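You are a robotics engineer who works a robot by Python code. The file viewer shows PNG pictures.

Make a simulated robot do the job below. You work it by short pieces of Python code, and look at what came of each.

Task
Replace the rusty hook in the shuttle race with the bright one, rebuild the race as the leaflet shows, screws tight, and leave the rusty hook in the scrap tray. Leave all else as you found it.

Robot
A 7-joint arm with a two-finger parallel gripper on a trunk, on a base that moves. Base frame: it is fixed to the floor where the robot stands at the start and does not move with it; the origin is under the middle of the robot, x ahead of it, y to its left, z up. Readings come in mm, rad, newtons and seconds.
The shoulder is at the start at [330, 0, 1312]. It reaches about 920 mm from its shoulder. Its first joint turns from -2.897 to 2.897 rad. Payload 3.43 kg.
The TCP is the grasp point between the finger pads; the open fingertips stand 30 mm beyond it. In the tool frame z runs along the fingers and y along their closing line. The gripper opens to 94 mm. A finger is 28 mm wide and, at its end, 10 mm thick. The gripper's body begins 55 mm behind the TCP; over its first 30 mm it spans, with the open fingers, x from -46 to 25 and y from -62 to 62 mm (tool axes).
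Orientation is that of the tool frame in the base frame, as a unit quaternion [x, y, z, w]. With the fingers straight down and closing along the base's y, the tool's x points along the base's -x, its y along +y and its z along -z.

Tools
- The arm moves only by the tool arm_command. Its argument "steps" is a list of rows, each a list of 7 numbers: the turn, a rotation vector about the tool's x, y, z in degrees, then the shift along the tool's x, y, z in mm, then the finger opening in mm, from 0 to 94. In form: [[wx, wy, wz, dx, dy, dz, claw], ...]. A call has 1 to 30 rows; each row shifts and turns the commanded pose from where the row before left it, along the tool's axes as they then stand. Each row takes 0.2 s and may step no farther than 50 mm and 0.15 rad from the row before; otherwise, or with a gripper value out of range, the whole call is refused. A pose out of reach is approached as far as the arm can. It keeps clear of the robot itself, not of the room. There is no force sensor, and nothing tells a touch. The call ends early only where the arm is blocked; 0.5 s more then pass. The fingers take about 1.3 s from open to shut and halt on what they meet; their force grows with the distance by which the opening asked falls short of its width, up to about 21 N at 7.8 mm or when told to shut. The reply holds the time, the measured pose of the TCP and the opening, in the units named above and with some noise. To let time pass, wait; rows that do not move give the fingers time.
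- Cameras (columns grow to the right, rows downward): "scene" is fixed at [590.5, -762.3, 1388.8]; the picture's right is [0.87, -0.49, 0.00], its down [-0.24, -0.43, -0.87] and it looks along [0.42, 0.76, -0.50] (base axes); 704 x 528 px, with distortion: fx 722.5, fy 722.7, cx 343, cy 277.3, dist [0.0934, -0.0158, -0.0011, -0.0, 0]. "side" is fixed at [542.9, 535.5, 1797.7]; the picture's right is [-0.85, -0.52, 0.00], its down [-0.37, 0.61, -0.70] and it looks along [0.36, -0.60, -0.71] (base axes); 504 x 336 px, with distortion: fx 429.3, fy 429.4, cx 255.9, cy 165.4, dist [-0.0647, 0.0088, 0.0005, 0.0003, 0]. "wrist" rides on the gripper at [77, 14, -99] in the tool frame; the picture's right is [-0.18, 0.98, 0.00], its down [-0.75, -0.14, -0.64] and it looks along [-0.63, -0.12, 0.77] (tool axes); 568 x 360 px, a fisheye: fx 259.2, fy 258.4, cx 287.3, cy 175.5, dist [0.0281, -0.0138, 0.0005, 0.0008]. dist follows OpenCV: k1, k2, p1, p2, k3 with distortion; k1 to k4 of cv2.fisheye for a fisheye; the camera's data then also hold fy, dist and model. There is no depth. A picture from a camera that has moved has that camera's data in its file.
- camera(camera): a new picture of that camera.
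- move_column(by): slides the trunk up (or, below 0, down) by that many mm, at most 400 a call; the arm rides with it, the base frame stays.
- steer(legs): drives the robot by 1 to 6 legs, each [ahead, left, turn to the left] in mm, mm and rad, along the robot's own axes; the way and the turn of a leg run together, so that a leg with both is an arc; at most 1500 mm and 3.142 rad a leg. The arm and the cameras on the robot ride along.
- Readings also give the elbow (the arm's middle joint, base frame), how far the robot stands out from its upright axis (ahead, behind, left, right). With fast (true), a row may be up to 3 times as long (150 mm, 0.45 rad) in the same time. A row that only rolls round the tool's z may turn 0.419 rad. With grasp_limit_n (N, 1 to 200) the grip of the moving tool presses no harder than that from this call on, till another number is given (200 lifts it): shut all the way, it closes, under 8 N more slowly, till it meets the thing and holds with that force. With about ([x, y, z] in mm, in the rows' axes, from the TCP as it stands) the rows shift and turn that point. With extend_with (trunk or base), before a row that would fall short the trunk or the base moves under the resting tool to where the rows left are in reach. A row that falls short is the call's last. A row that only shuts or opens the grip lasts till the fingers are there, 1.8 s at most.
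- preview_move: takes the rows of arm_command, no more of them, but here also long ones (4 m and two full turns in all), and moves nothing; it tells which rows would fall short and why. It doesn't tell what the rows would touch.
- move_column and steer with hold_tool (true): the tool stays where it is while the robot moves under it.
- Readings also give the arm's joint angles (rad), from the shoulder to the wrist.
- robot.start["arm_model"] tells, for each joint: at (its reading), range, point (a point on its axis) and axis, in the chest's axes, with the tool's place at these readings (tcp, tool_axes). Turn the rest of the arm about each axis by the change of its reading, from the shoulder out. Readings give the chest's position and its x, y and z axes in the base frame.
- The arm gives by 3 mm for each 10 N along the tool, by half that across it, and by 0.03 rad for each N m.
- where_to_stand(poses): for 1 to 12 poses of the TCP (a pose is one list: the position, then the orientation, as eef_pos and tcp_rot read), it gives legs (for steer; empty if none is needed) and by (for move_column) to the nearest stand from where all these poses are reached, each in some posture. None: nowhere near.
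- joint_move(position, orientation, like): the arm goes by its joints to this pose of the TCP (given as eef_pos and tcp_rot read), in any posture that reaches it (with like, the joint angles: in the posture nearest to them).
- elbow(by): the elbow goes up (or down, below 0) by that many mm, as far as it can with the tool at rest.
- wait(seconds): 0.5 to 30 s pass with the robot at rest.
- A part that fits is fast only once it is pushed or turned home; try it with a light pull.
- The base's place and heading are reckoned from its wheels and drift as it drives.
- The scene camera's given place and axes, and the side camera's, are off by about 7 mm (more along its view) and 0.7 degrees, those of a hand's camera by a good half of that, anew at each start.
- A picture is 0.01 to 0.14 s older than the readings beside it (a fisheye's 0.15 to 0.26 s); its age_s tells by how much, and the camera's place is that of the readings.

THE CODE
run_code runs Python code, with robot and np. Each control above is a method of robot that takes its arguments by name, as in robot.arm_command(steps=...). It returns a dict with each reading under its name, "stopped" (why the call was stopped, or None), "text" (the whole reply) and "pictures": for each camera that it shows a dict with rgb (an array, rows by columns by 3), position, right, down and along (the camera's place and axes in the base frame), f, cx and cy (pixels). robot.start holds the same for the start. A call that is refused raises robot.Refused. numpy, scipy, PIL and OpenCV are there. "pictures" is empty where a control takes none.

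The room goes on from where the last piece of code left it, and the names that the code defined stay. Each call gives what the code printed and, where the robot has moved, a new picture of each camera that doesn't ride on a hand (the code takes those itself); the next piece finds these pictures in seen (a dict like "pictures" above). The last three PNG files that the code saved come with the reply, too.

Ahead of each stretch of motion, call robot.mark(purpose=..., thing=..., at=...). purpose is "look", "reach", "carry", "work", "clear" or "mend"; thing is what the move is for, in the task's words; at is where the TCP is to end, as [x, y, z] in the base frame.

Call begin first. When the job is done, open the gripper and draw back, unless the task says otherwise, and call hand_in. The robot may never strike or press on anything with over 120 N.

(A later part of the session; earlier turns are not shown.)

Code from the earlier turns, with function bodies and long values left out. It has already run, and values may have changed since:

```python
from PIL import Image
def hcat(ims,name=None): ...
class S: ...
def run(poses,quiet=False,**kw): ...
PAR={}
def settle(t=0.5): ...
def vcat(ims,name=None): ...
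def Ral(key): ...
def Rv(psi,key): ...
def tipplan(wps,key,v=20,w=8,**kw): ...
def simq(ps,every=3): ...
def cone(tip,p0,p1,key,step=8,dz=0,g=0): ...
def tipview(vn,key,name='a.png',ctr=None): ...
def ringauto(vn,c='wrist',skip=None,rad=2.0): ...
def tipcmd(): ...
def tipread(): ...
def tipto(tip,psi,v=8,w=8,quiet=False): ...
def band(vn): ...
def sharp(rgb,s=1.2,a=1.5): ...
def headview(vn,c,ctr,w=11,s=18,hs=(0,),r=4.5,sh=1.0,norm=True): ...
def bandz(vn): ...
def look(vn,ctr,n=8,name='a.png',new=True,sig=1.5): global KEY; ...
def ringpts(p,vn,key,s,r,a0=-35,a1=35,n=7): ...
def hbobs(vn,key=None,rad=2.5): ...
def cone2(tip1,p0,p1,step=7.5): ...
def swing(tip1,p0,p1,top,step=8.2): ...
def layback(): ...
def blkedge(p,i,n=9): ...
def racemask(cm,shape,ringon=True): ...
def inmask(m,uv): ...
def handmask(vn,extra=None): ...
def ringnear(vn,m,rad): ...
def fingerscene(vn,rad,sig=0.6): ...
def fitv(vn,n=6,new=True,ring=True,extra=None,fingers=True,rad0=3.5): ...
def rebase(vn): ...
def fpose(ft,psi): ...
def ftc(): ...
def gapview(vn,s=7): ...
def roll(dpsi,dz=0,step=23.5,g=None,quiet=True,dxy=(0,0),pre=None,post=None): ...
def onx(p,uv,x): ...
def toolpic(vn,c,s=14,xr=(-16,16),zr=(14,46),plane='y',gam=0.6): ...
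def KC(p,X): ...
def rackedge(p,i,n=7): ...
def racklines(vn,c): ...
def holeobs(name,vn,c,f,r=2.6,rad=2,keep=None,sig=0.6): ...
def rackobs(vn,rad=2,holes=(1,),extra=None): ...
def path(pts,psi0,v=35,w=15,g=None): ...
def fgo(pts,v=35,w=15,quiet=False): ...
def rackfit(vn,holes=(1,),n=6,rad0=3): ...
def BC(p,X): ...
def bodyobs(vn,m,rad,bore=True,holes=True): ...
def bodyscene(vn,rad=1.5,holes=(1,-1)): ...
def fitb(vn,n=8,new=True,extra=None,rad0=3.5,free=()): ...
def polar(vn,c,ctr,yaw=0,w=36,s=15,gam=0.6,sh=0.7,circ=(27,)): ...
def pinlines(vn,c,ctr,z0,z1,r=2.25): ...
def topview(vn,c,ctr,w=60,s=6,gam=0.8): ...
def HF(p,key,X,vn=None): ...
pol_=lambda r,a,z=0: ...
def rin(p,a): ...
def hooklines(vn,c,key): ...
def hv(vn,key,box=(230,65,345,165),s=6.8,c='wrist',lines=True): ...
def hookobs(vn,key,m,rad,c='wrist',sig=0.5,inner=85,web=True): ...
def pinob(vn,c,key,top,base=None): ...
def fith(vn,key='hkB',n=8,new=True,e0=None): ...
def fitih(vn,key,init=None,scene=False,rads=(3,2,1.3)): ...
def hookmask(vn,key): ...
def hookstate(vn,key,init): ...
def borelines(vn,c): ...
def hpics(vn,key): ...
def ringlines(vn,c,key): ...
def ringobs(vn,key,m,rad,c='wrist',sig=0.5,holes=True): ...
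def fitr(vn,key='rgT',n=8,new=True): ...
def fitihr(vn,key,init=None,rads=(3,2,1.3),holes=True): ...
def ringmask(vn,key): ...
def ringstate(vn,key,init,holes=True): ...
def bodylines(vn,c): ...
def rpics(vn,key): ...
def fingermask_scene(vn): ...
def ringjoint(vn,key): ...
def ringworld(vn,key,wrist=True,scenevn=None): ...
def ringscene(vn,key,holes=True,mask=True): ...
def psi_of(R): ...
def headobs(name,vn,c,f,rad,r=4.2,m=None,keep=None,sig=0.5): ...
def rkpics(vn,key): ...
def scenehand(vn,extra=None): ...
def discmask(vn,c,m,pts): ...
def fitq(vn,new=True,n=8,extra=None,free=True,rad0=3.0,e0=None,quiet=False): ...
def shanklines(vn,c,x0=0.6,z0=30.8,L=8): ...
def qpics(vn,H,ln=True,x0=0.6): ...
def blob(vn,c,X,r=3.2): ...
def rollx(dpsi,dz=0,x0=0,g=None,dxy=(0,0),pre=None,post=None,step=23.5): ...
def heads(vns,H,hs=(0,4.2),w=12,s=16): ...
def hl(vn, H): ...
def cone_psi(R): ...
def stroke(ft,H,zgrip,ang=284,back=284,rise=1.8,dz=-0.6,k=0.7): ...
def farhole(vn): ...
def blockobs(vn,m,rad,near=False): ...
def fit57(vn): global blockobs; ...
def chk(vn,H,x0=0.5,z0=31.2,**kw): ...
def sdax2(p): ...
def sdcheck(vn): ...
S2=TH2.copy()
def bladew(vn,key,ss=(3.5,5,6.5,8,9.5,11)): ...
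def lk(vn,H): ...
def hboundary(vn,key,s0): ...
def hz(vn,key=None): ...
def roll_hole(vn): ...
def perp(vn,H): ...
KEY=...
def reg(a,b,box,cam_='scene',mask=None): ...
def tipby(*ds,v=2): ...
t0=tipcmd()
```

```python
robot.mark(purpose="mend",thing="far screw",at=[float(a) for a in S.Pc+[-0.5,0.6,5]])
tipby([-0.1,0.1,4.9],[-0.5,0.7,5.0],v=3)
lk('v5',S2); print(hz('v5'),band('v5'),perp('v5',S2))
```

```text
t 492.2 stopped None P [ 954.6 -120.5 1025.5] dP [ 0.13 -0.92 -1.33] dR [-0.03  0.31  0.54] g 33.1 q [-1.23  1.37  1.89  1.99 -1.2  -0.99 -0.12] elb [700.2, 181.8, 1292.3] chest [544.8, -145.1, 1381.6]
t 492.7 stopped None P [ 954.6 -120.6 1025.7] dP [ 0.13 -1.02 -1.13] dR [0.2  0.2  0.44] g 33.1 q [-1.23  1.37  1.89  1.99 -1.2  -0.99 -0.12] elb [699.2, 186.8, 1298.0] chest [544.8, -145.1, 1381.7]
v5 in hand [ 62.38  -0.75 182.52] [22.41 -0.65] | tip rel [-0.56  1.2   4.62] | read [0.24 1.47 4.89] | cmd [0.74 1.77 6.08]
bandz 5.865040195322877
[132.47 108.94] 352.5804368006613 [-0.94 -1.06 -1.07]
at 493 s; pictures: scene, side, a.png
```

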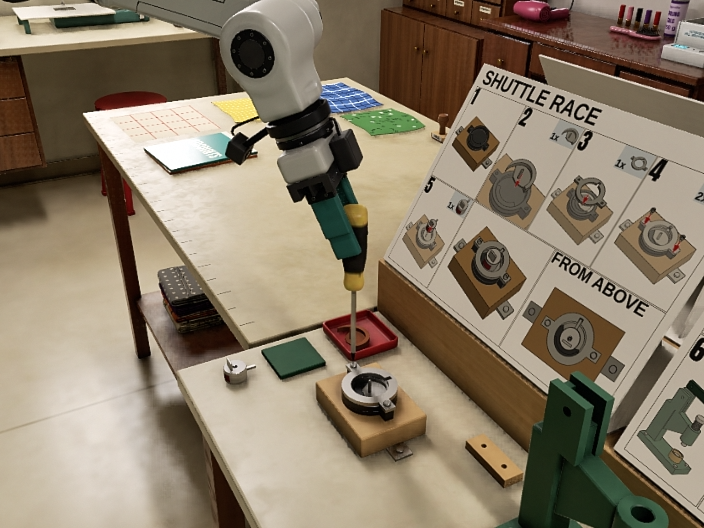

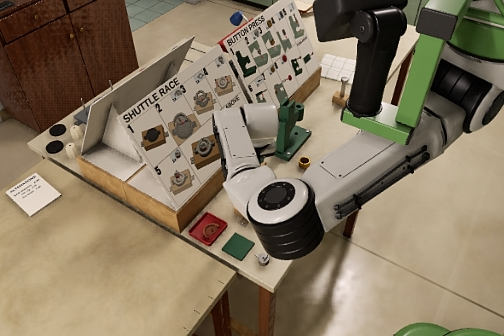

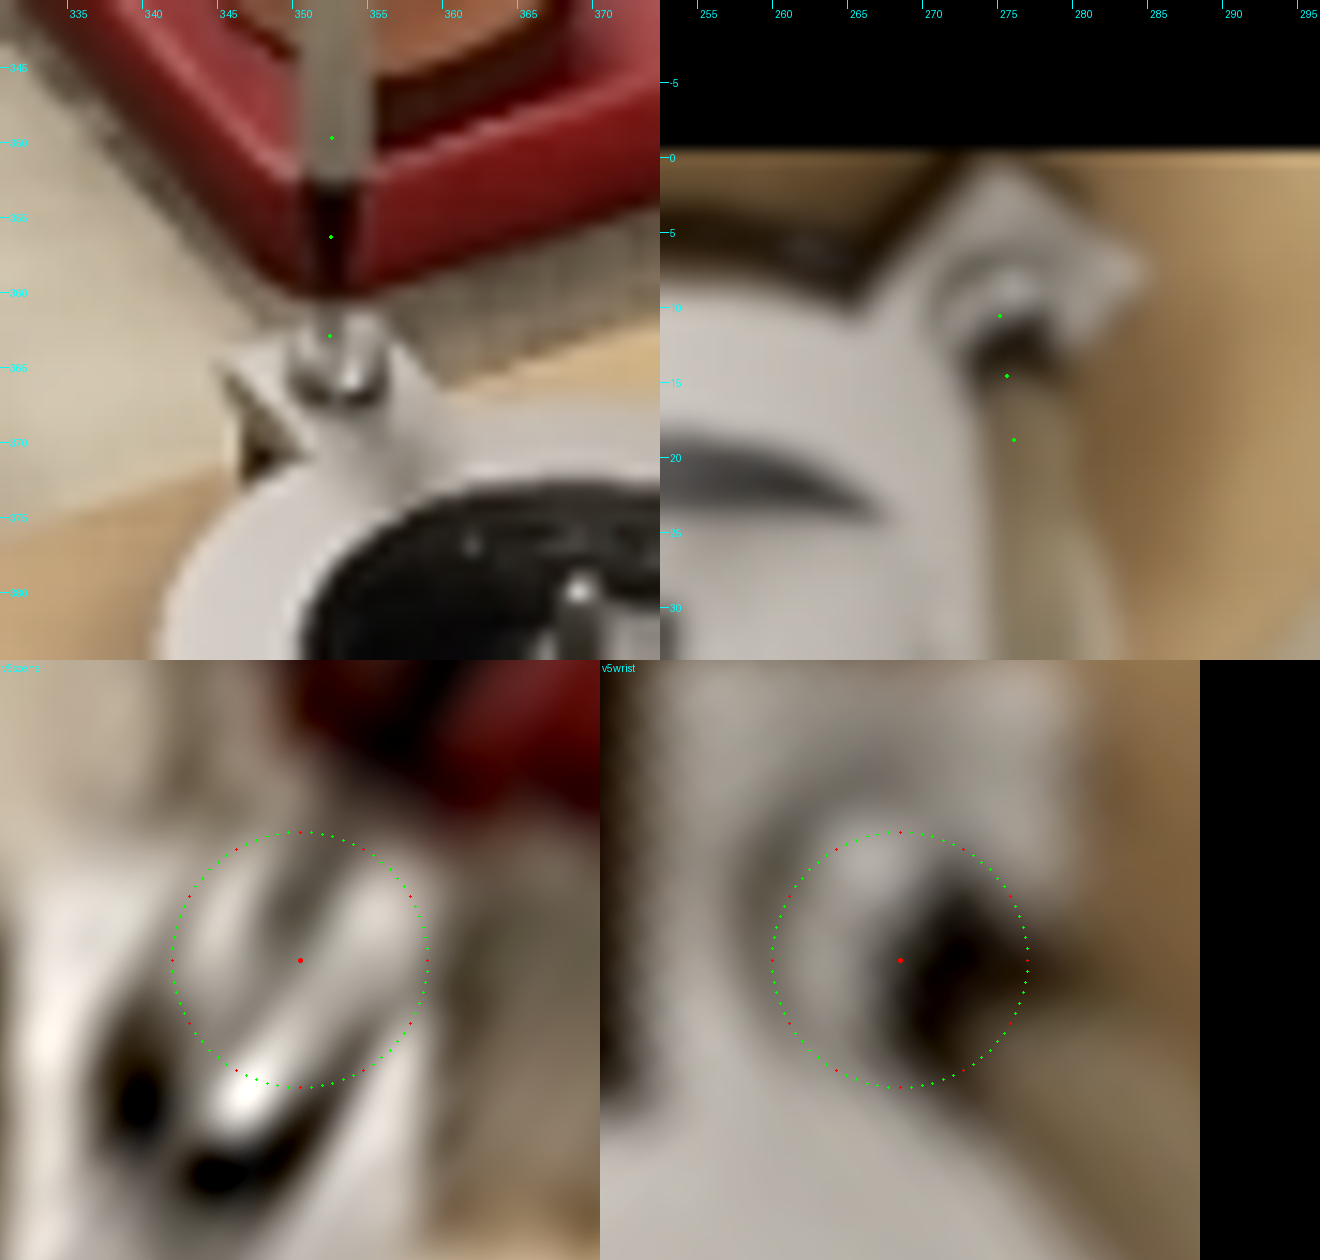

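```python
tipby([0.6,-1.1,0],v=1.5)
lk('v6',S2); print(hz('v6'),band('v6'),perp('v6',S2))
```

```text
t 493.6 stopped None P [ 955.7 -122.7 1025.3] dP [ 0.63 -2.02 -1.53] dR [0.13 0.35 0.41] g 33.1 q [-1.23  1.37  1.89  1.99 -1.2  -0.99 -0.12] elb [701.1, 182.9, 1295.0] chest [544.8, -145.1, 1381.7]
t 494.1 stopped None P [ 955.7 -122.8 1025.2] dP [ 0.63 -2.12 -1.63] dR [0.13 0.35 0.41] g 33.1 q [-1.23  1.37  1.89  1.99 -1.2  -0.99 -0.12] elb [701.1, 182.9, 1295.0] chest [544.8, -145.1, 1381.8]
v6 in hand [ 62.46  -0.82 182.3 ] [22.39 -0.72] | tip rel [ 0.01 -0.34  4.59] | read [ 0.68 -0.9   4.54] | cmd [1.17 0.72 6.25]
bandz 5.687986143044327
[132.28 108.91] 353.19736577659904 [0.49 0.41 0.42]
at 494 s; pictures: scene, side, a.png
```

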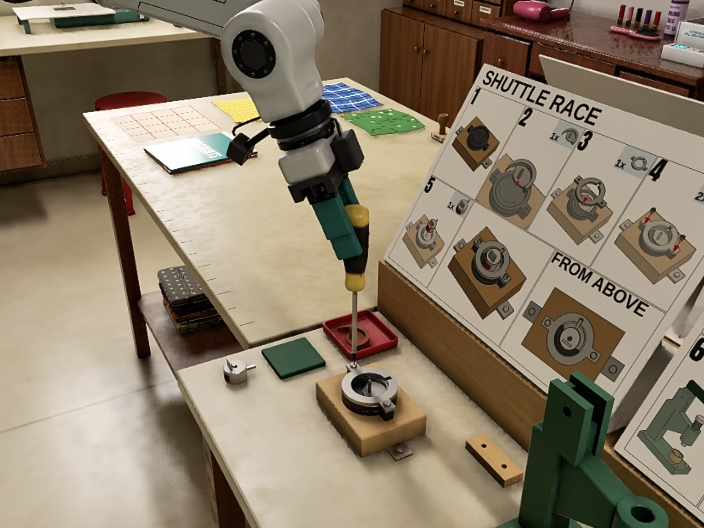

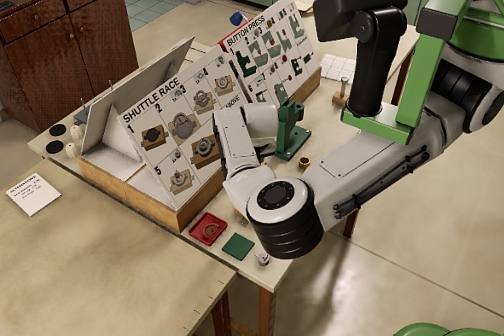

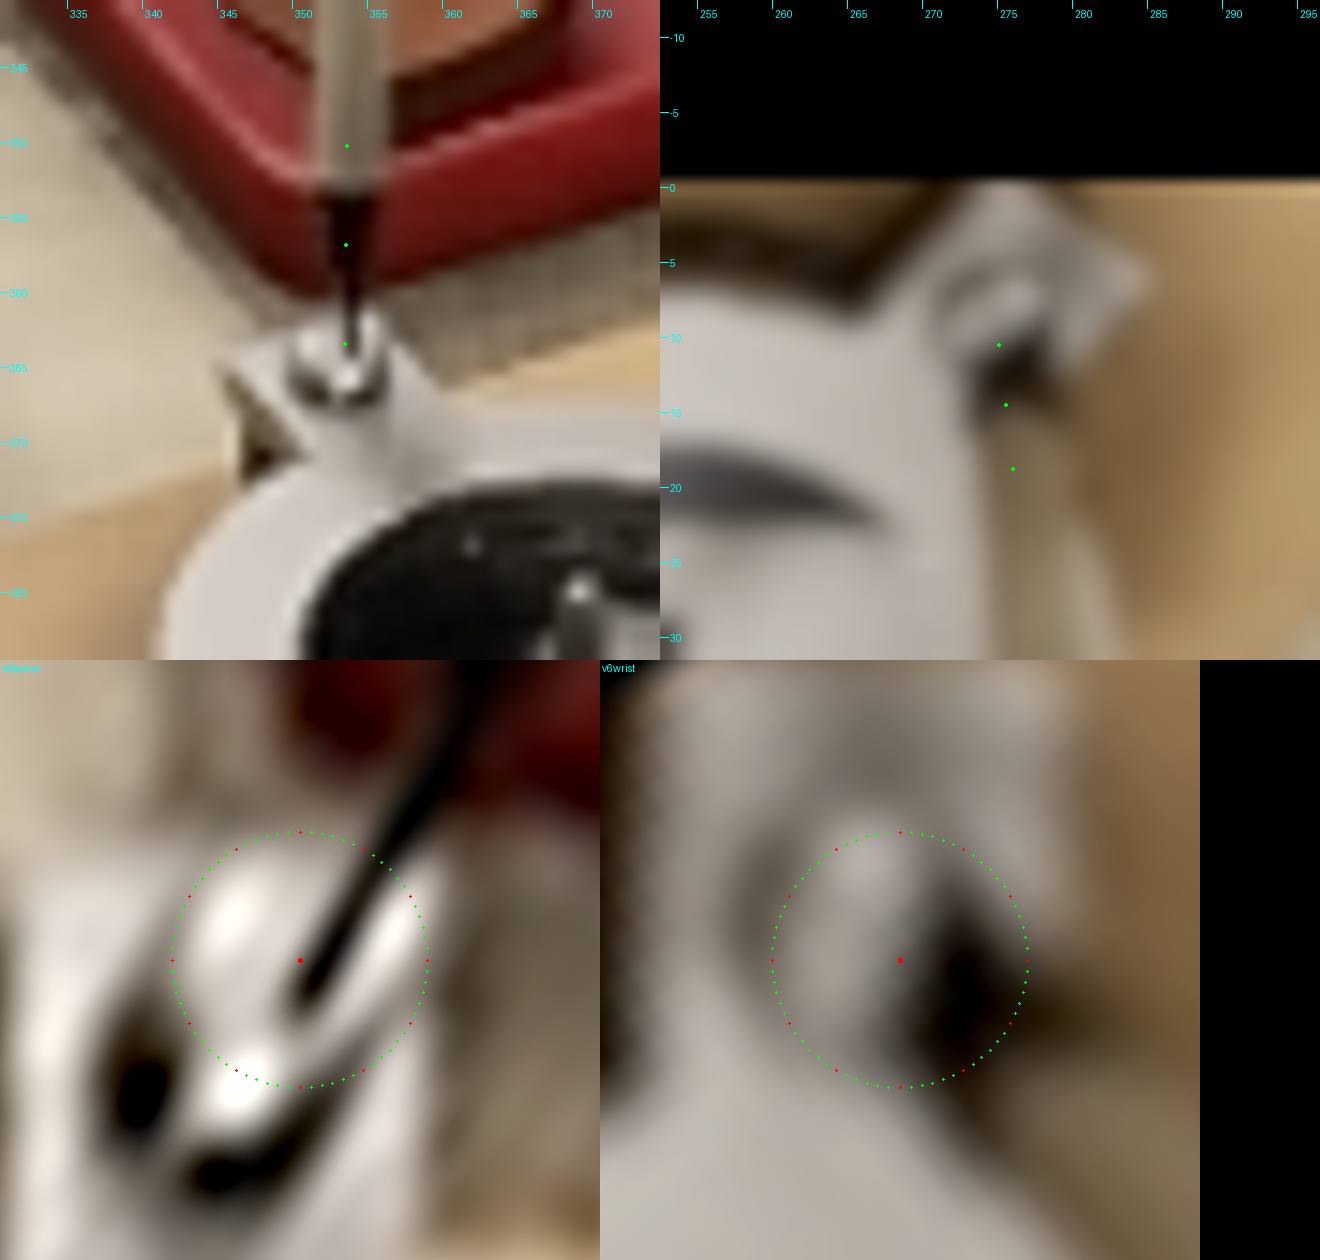

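```python
tipby([-0.33,0.2,0],v=1)
lk('v7',S2); print(hz('v7'),band('v7'),perp('v7',S2))
```

```text
t 494.6 stopped None P [ 955.3 -121.8 1027.9] dP [ 0.56 -1.32  1.07] dR [0.01 0.28 0.29] g 33.1 q [-1.23  1.37  1.89  1.99 -1.2  -0.99 -0.12] elb [699.8, 186.0, 1297.2] chest [544.7, -145.0, 1381.8]
t 495.1 stopped None P [ 955.3 -121.8 1027.9] dP [ 0.56 -1.32  1.07] dR [0.01 0.28 0.29] g 33.1 q [-1.23  1.37  1.89  1.99 -1.2  -0.99 -0.12] elb [699.8, 186.0, 1297.2] chest [544.8, -145.1, 1381.8]
v7 in hand [ 62.32  -0.86 182.41] [22.36 -0.73] | tip rel [-0.62  0.55  6.02] | read [ 0.61 -0.47  7.22] | cmd [0.94 0.78 6.2 ]
bandz 6.220278500467316
[132.54 109.64] 352.6185356323633 [-0.26 -0.3  -0.61]
at 495 s; pictures: scene, side, a.png
```

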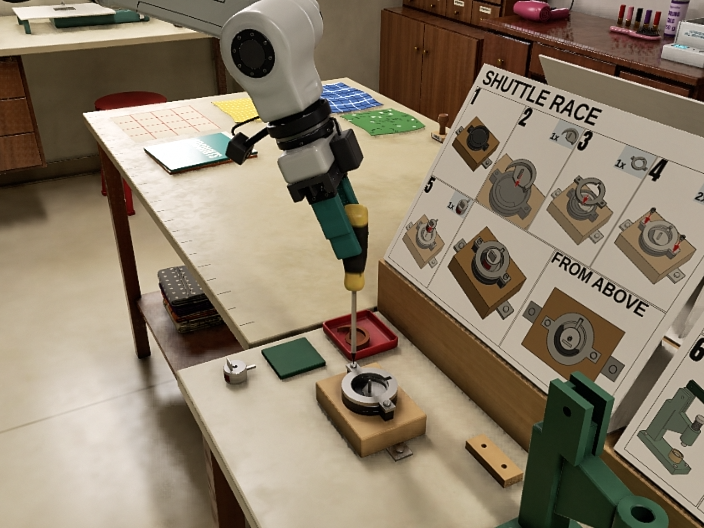

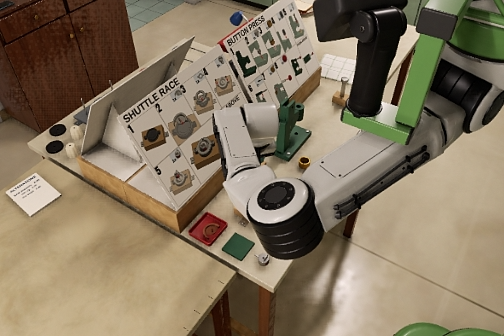

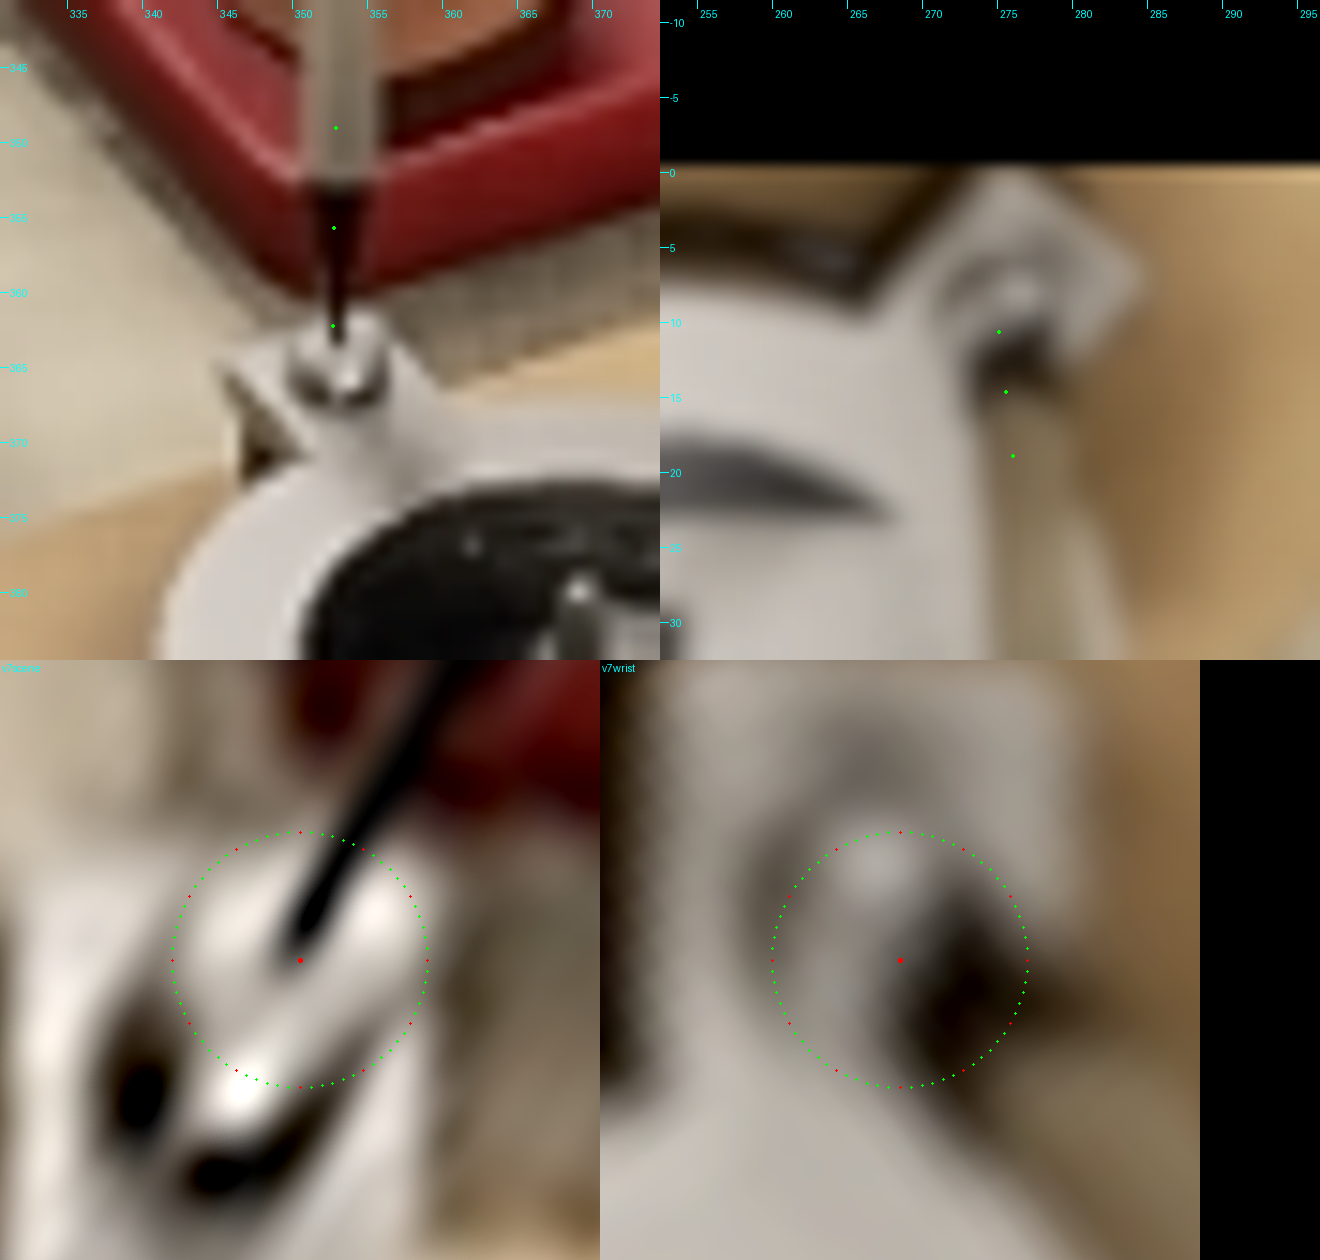

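```python
robot.mark(purpose="work",thing="far screw",at=[float(a) for a in S.Pc+[0,0,-5]])
t0=tipcmd(); run(tipplan([(t0+[0.25,-0.2,-1.0],None,0,0.7),(t0+[0.3,-0.25,-2.4],None,0,0.7),(t0+[0.3,-0.25,-4.6],None,0,2)],KEY)); settle()
lk('v8',S2); print(hz('v8'),band('v8'),perp('v8',S2))
```

```text
t 496.6 stopped None P [ 954.9 -122.3 1025. ] dP [-0.14 -1.57  2.77] dR [0.3  0.43 0.36] g 33.1 q [-1.23  1.37  1.89  1.99 -1.2  -0.99 -0.13] elb [702.8, 182.5, 1298.2] chest [544.4, -145.0, 1382.0]
t 497.1 stopped None P [ 955.  -122.3 1025. ] dP [-0.04 -1.57  2.77] dR [0.3  0.43 0.36] g 33.1 q [-1.23  1.37  1.89  1.99 -1.2  -0.99 -0.13] elb [704.4, 180.6, 1295.7] chest [544.5, -145.0, 1381.9]
v8 in hand [ 62.51  -0.61 182.28] [22.4  -0.61] | tip rel [-0.79  0.8   4.2 ] | read [-0.18  0.36  4.31] | cmd [1.24 0.86 1.65]
bandz 4.9992071117554815
[131.75 108.38] 353.3870635510791 [-1.21 -1.18 -1.19]
at 497 s; pictures: scene, side, a.png
```

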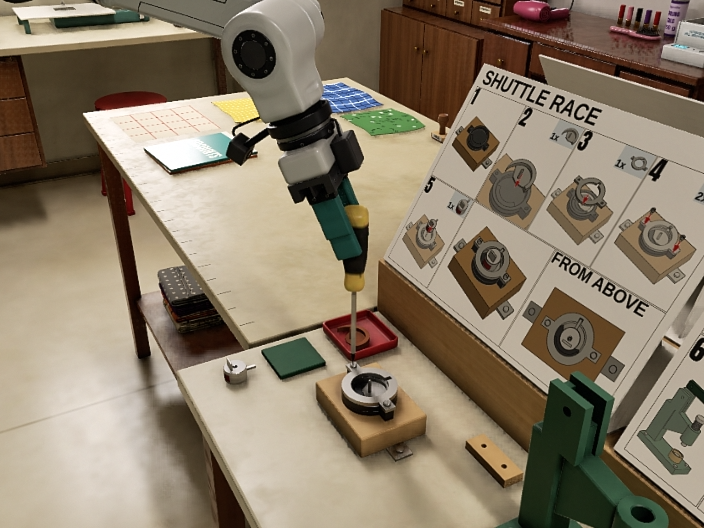

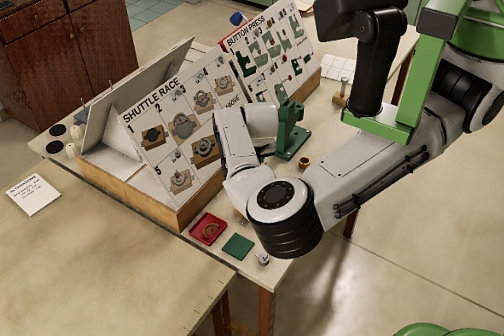

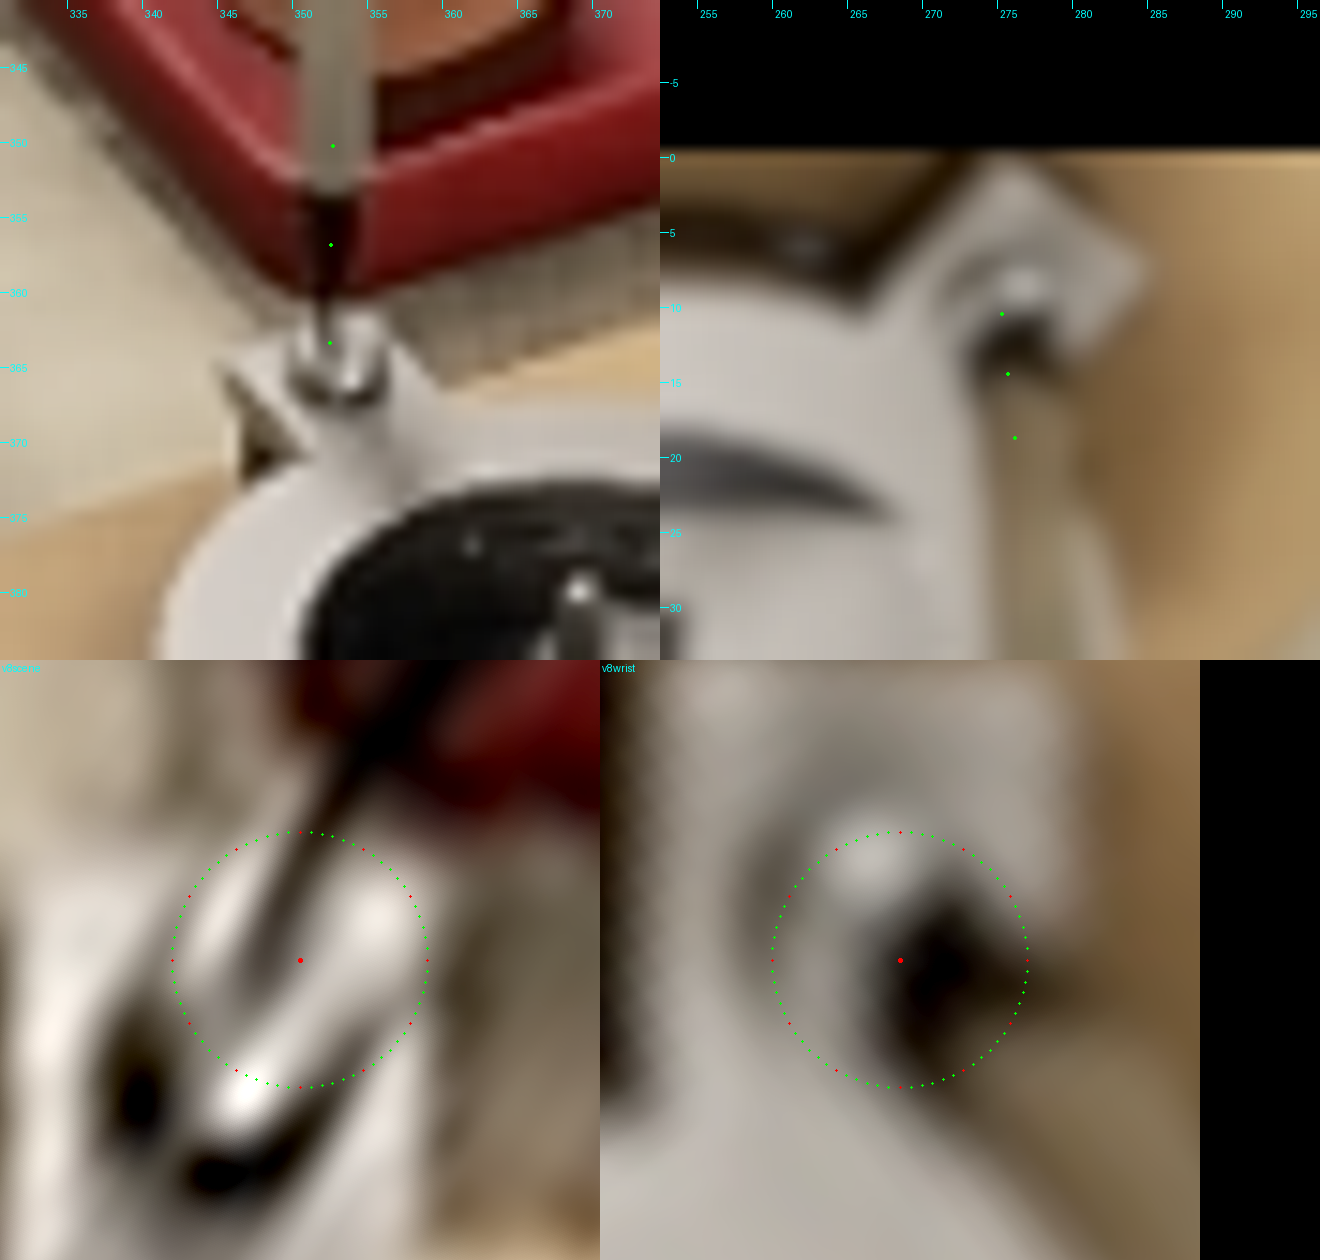

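```python
ep=np.array([0.86,-0.51,0]); tD=tipcmd(); dragged=0
for i,(dl,dz) in enumerate(((3.0,0.8),(1.5,0),(1.5,0),(1.5,0))):
    run(tipplan([(tipcmd()+ep*dl+[0,0,dz],None,0)],KEY,v=1.2),quiet=True); dragged+=dl; settle()
    vn=f'v9_{i}'; lk(vn,S2); pp=perp(vn,S2); b=band(vn); print(dragged,hz(vn),b,pp)
    if pp.mean()>-0.6 or b>354.2: break
```

```text
t 498.5 stopped None P [ 957.5 -123.1 1025.6] dP [-0.12 -0.84  2.57] dR [0.28 0.68 0.32] g 33.1 q [-1.22  1.37  1.88  1.98 -1.21 -0.99 -0.12] elb [705.2, 185.2, 1297.1] chest [544.5, -145.1, 1381.8]
v9_0 in hand [ 63.77  -0.65 182.03] [22.87 -0.63] | tip rel [-0.7   0.68  4.63] | read [0.49 0.28 4.65] | cmd [2.85 0.14 2.2 ]
bandz 5.081304726567282
3.0 [131.73 108.71] 353.37202643430027 [-0.88 -1.19 -1.06]
t 499.7 stopped None P [ 957.3 -124.7 1024.8] dP [-1.61 -1.68  1.77] dR [0.34 0.53 0.35] g 33.1 q [-1.22  1.37  1.88  1.98 -1.2  -0.99 -0.13] elb [706.4, 182.7, 1295.5] chest [544.5, -145.0, 1381.8]
v9_1 in hand [ 64.91  -0.55 181.56] [23.33 -0.58] | tip rel [-0.92  0.71  4.15] | read [-0.07 -0.2   3.87] | cmd [3.3  0.28 2.2 ]
bandz 5.099339918042688
4.5 [131.81 108.43] 353.42105132471534 [-0.9  -1.17 -1.02]
t 501.0 stopped None P [ 958.6 -125.2 1025.5] dP [-1.6  -1.41  2.47] dR [0.26 0.68 0.43] g 32.7 q [-1.21  1.37  1.88  1.97 -1.21 -0.99 -0.12] elb [705.7, 181.0, 1292.9] chest [544.5, -145.1, 1381.8]
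v9_2 in hand [ 66.24  -0.76 181.15] [23.82 -0.69] | tip rel [-0.87  0.47  4.57] | read [-0.45 -0.22  4.44] | cmd [3.41 0.28 2.06]
bandz 5.3231585560121175
6.0 [131.77 108.55] 353.3666674621563 [-0.97 -1.04 -1.04]
t 502.3 stopped None P [ 960.1 -125.2 1023.7] dP [-1.39 -0.65  0.67] dR [0.19 0.83 0.4 ] g 32.9 q [-1.21  1.36  1.88  1.97 -1.21 -0.99 -0.12] elb [709.5, 178.3, 1297.3] chest [544.5, -145.1, 1381.8]
v9_3 in hand [ 67.67  -0.54 180.45] [24.36 -0.59] | tip rel [-0.85  0.53  3.81] | read [-0.48  0.77  2.75] | cmd [3.67 0.74 2.16]
bandz 5.209279439840316
7.5 [131.74 108.22] 353.39026151335804 [-1.14 -1.24 -1.1 ]
at 502 s; pictures: scene, side, a.png
```

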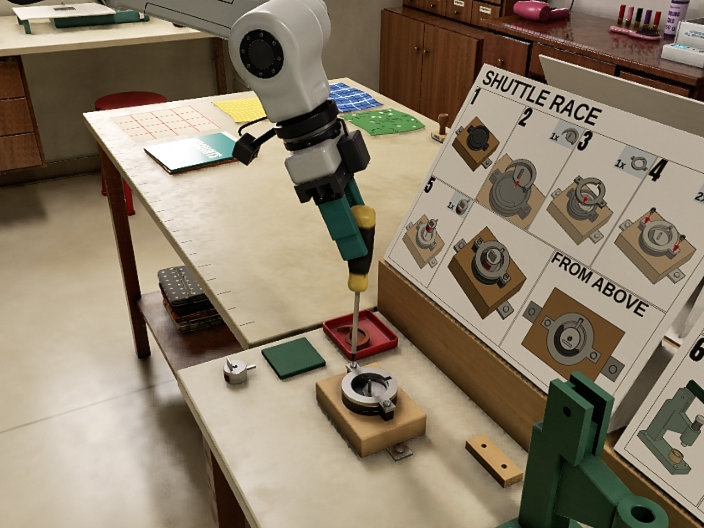

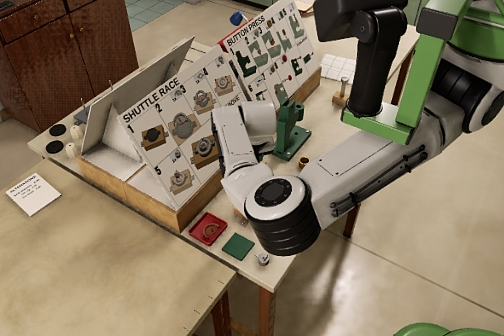

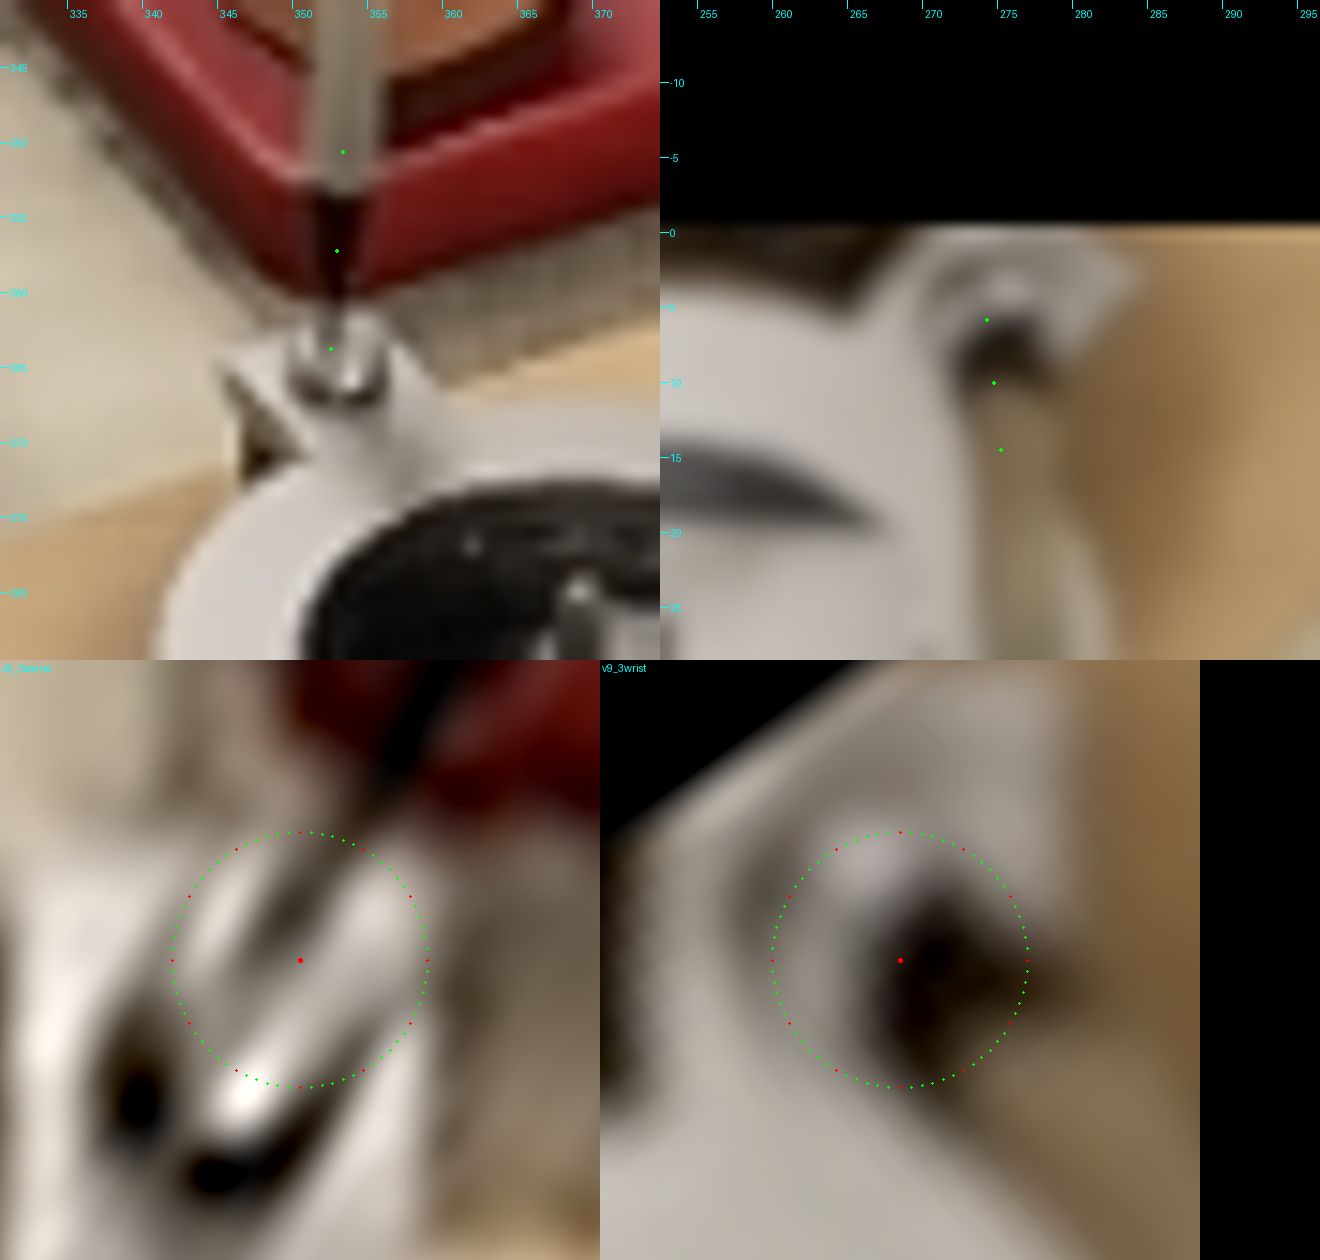

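```python
robot.mark(purpose="mend",thing="far screw",at=[float(a) for a in S.Pc-ep*7+[0,0,4]])
KEY='t_v8'; PAR['t_v8b']=PAR['t_v8'].copy()
t0=tipcmd(); run(tipplan([(t0-ep*9.0,None,0,3),(t0-ep*7.0+[0,0,1.5],None,0,3),(t0-ep*6.8+[0,0,3.9],None,0,3)],KEY)); settle()
lk('v10',S2); lk2=PAR[KEY].copy(); look('v10',S2,new=False); lk('v10',S2); print(hz('v10'),band('v10'),perp('v10',S2))
```

```text
t 504.0 stopped None P [ 957.  -122.1 1025.7] dP [ 1.36 -1.02 -1.23] dR [0.13 0.35 0.41] g 32.9 q [-1.23  1.36  1.89  1.98 -1.2  -0.99 -0.12] elb [701.0, 186.9, 1295.1] chest [544.7, -145.0, 1381.7]
t 504.5 stopped None P [ 957.4 -122.4 1026. ] dP [ 1.76 -1.32 -0.93] dR [0.13 0.35 0.41] g 32.9 q [-1.23  1.36  1.88  1.98 -1.2  -0.99 -0.12] elb [701.9, 181.2, 1293.9] chest [544.8, -145.1, 1381.7]
v10 in hand [ 59.87  -1.5  182.48] [20.72 -0.94] | tip rel [ 2.52 -2.51  3.95] | read [ 3.78 -2.65  6.15] | cmd [ 3.12 -1.84  7.17]
bandz 6.747204148501282
v10 in hand [ 58.98  -1.68 182.59] [20.27 -1.07] | tip rel [ 2.88 -2.91  4.82] | read [ 4.31 -3.35  6.39] | cmd [ 3.64 -2.55  7.41]
v10 in hand [ 58.81  -1.76 182.62] [20.19 -1.12] | tip rel [ 2.83 -2.91  5.17] | read [ 4.38 -3.53  6.42] | cmd [ 3.71 -2.72  7.45]
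bandz 6.91734406879084
[132.33 109.37] 352.677459779554 [-0.69 -3.08 -3.17]
at 505 s; pictures: scene, side, a.png
```

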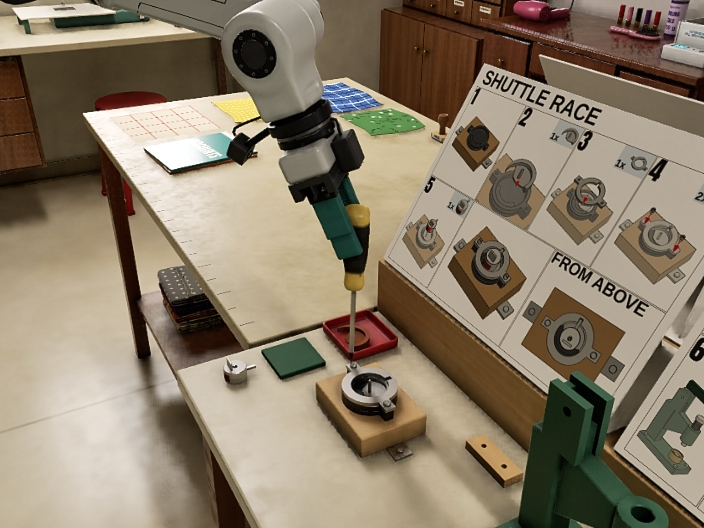

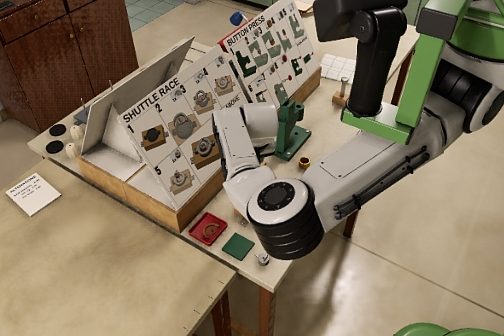

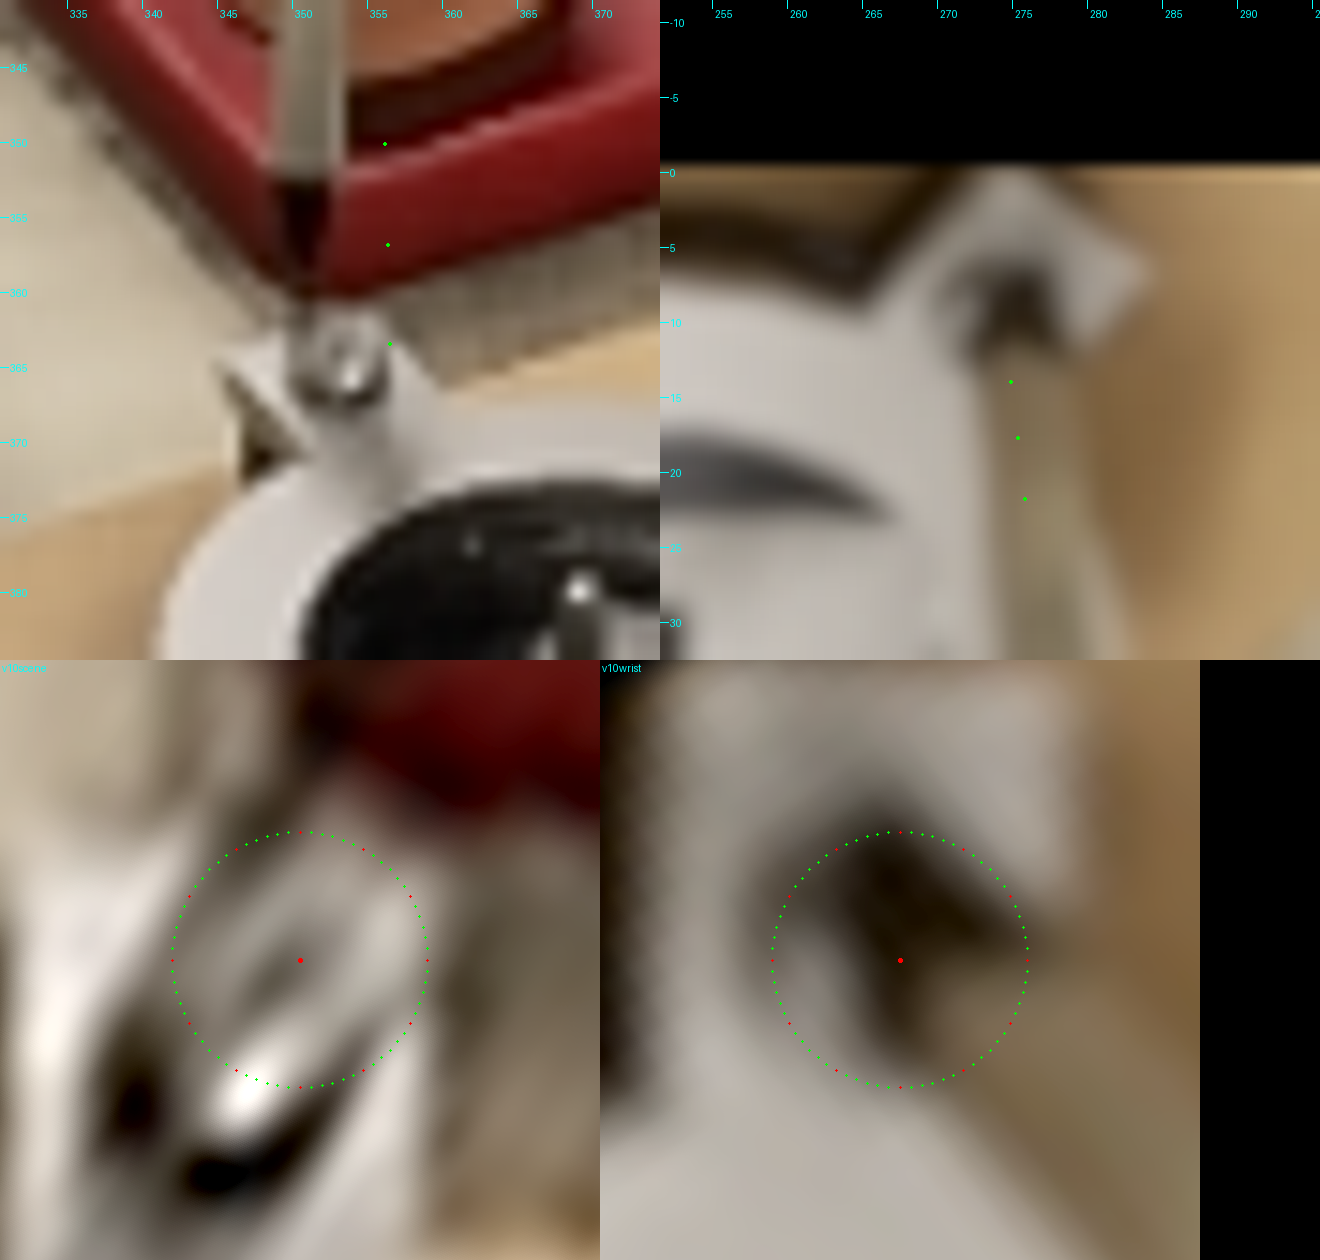

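```python
KEY='t_v9_2'; look('v10',S2,new=False); look('v10',S2,new=False); print(bandz('v10'),hz('v10'))
a=Image.open('a.png')
vcat([a,hcat([polar(k,'scene',S2+[0,0,4.3],w=8,s=26,circ=(4.25,),gam=1.5,sh=1.0) for k in ('v10','v7','v5')])],'a.png')
```

```text
v10 in hand [ 66.18  -0.71 180.89] [23.8  -0.58] | tip rel [-2.4   3.29  4.83] | read [-0.52  2.22  5.24] | cmd [-1.14  3.05  6.23]
v10 in hand [ 66.17  -0.68 180.7 ] [23.76 -0.57] | tip rel [-2.38  3.3   4.92] | read [-0.55  2.28  5.42] | cmd [-1.17  3.12  6.41]
5.667785608848817 [132.35 109.07]
at 505 s; pictures: a.png
```

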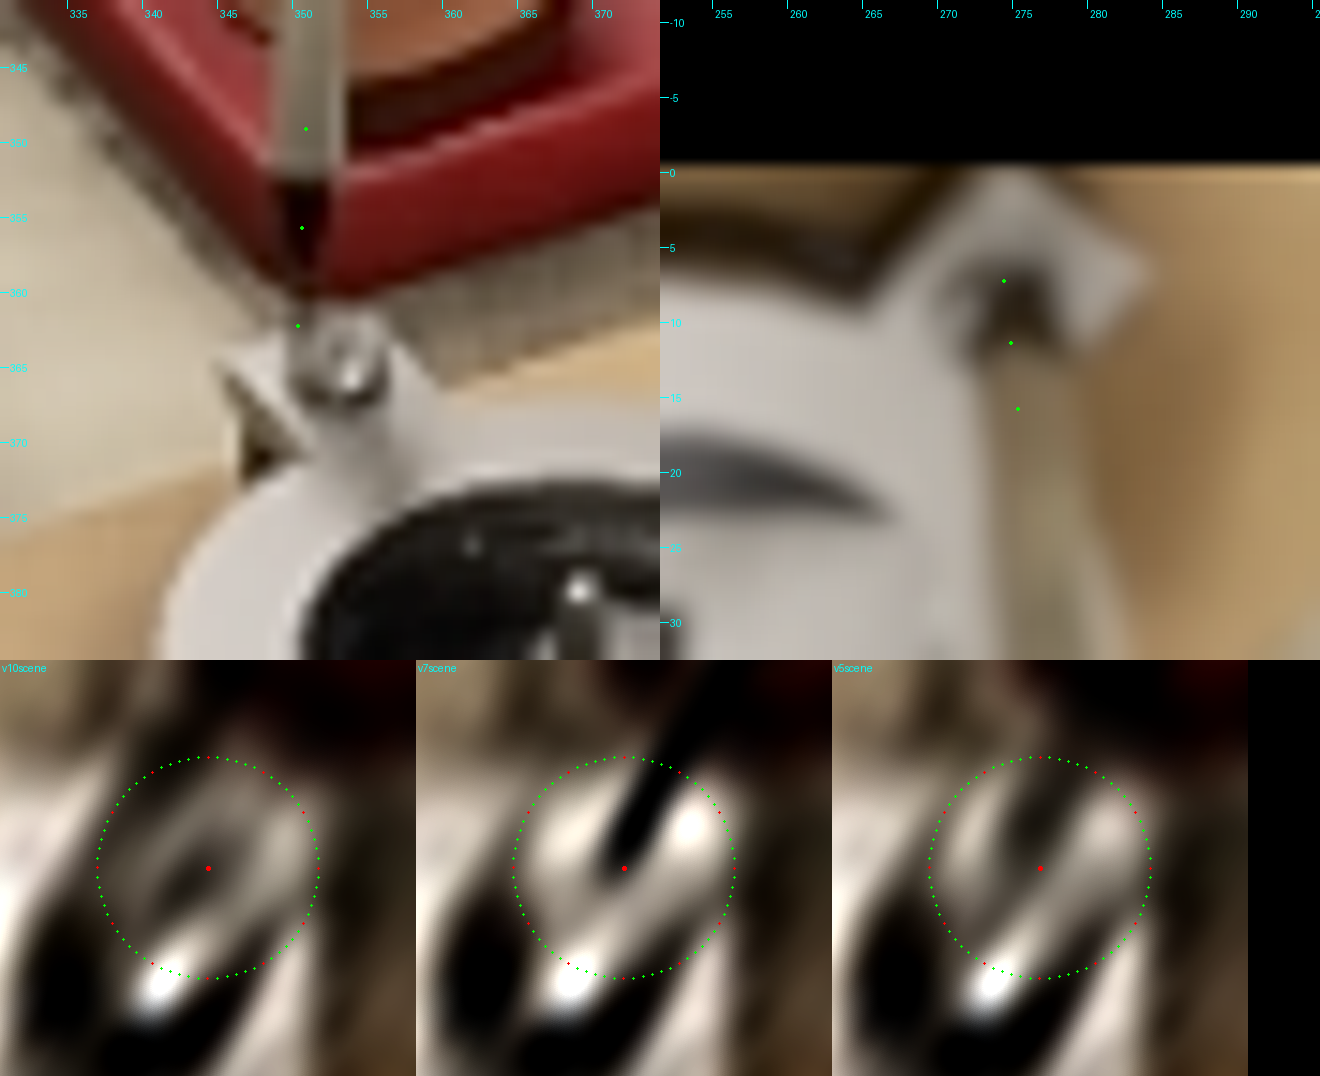

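```python
tipto(tipcmd()+[2.6,-3.6,0.3],-42.5,v=2,w=2); settle()
lk('v11',S2); print(hz('v11'),band('v11'),perp('v11',S2))
```

```text
t 505.6 stopped None P [ 955.7 -122.2 1027.3] dP [ 0.58 -0.24  0.29] dR [-0.01  0.26  0.45] g 32.9 q [-1.25  1.36  1.89  2.   -1.19 -0.97 -0.11] elb [695.5, 184.3, 1289.9] chest [544.8, -145.1, 1381.8]
t 506.1 stopped None P [ 955.7 -122.  1027.3] dP [ 0.58 -0.04  0.29] dR [-0.11  0.3   0.42] g 32.9 q [-1.25  1.36  1.89  2.   -1.19 -0.97 -0.11] elb [695.5, 184.3, 1289.9] chest [544.8, -145.1, 1381.8]
v11 in hand [ 66.38  -0.78 180.62] [23.88 -0.67] | tip rel [-0.18 -0.58  6.48] | read [ 0.83 -0.75  6.95] | cmd [ 1.2 -0.4  6.7]
bandz 6.825857592024818
[133.4  110.34] 352.5825026077371 [0.13 0.69 0.38]
at 506 s; pictures: scene, side, a.png
```

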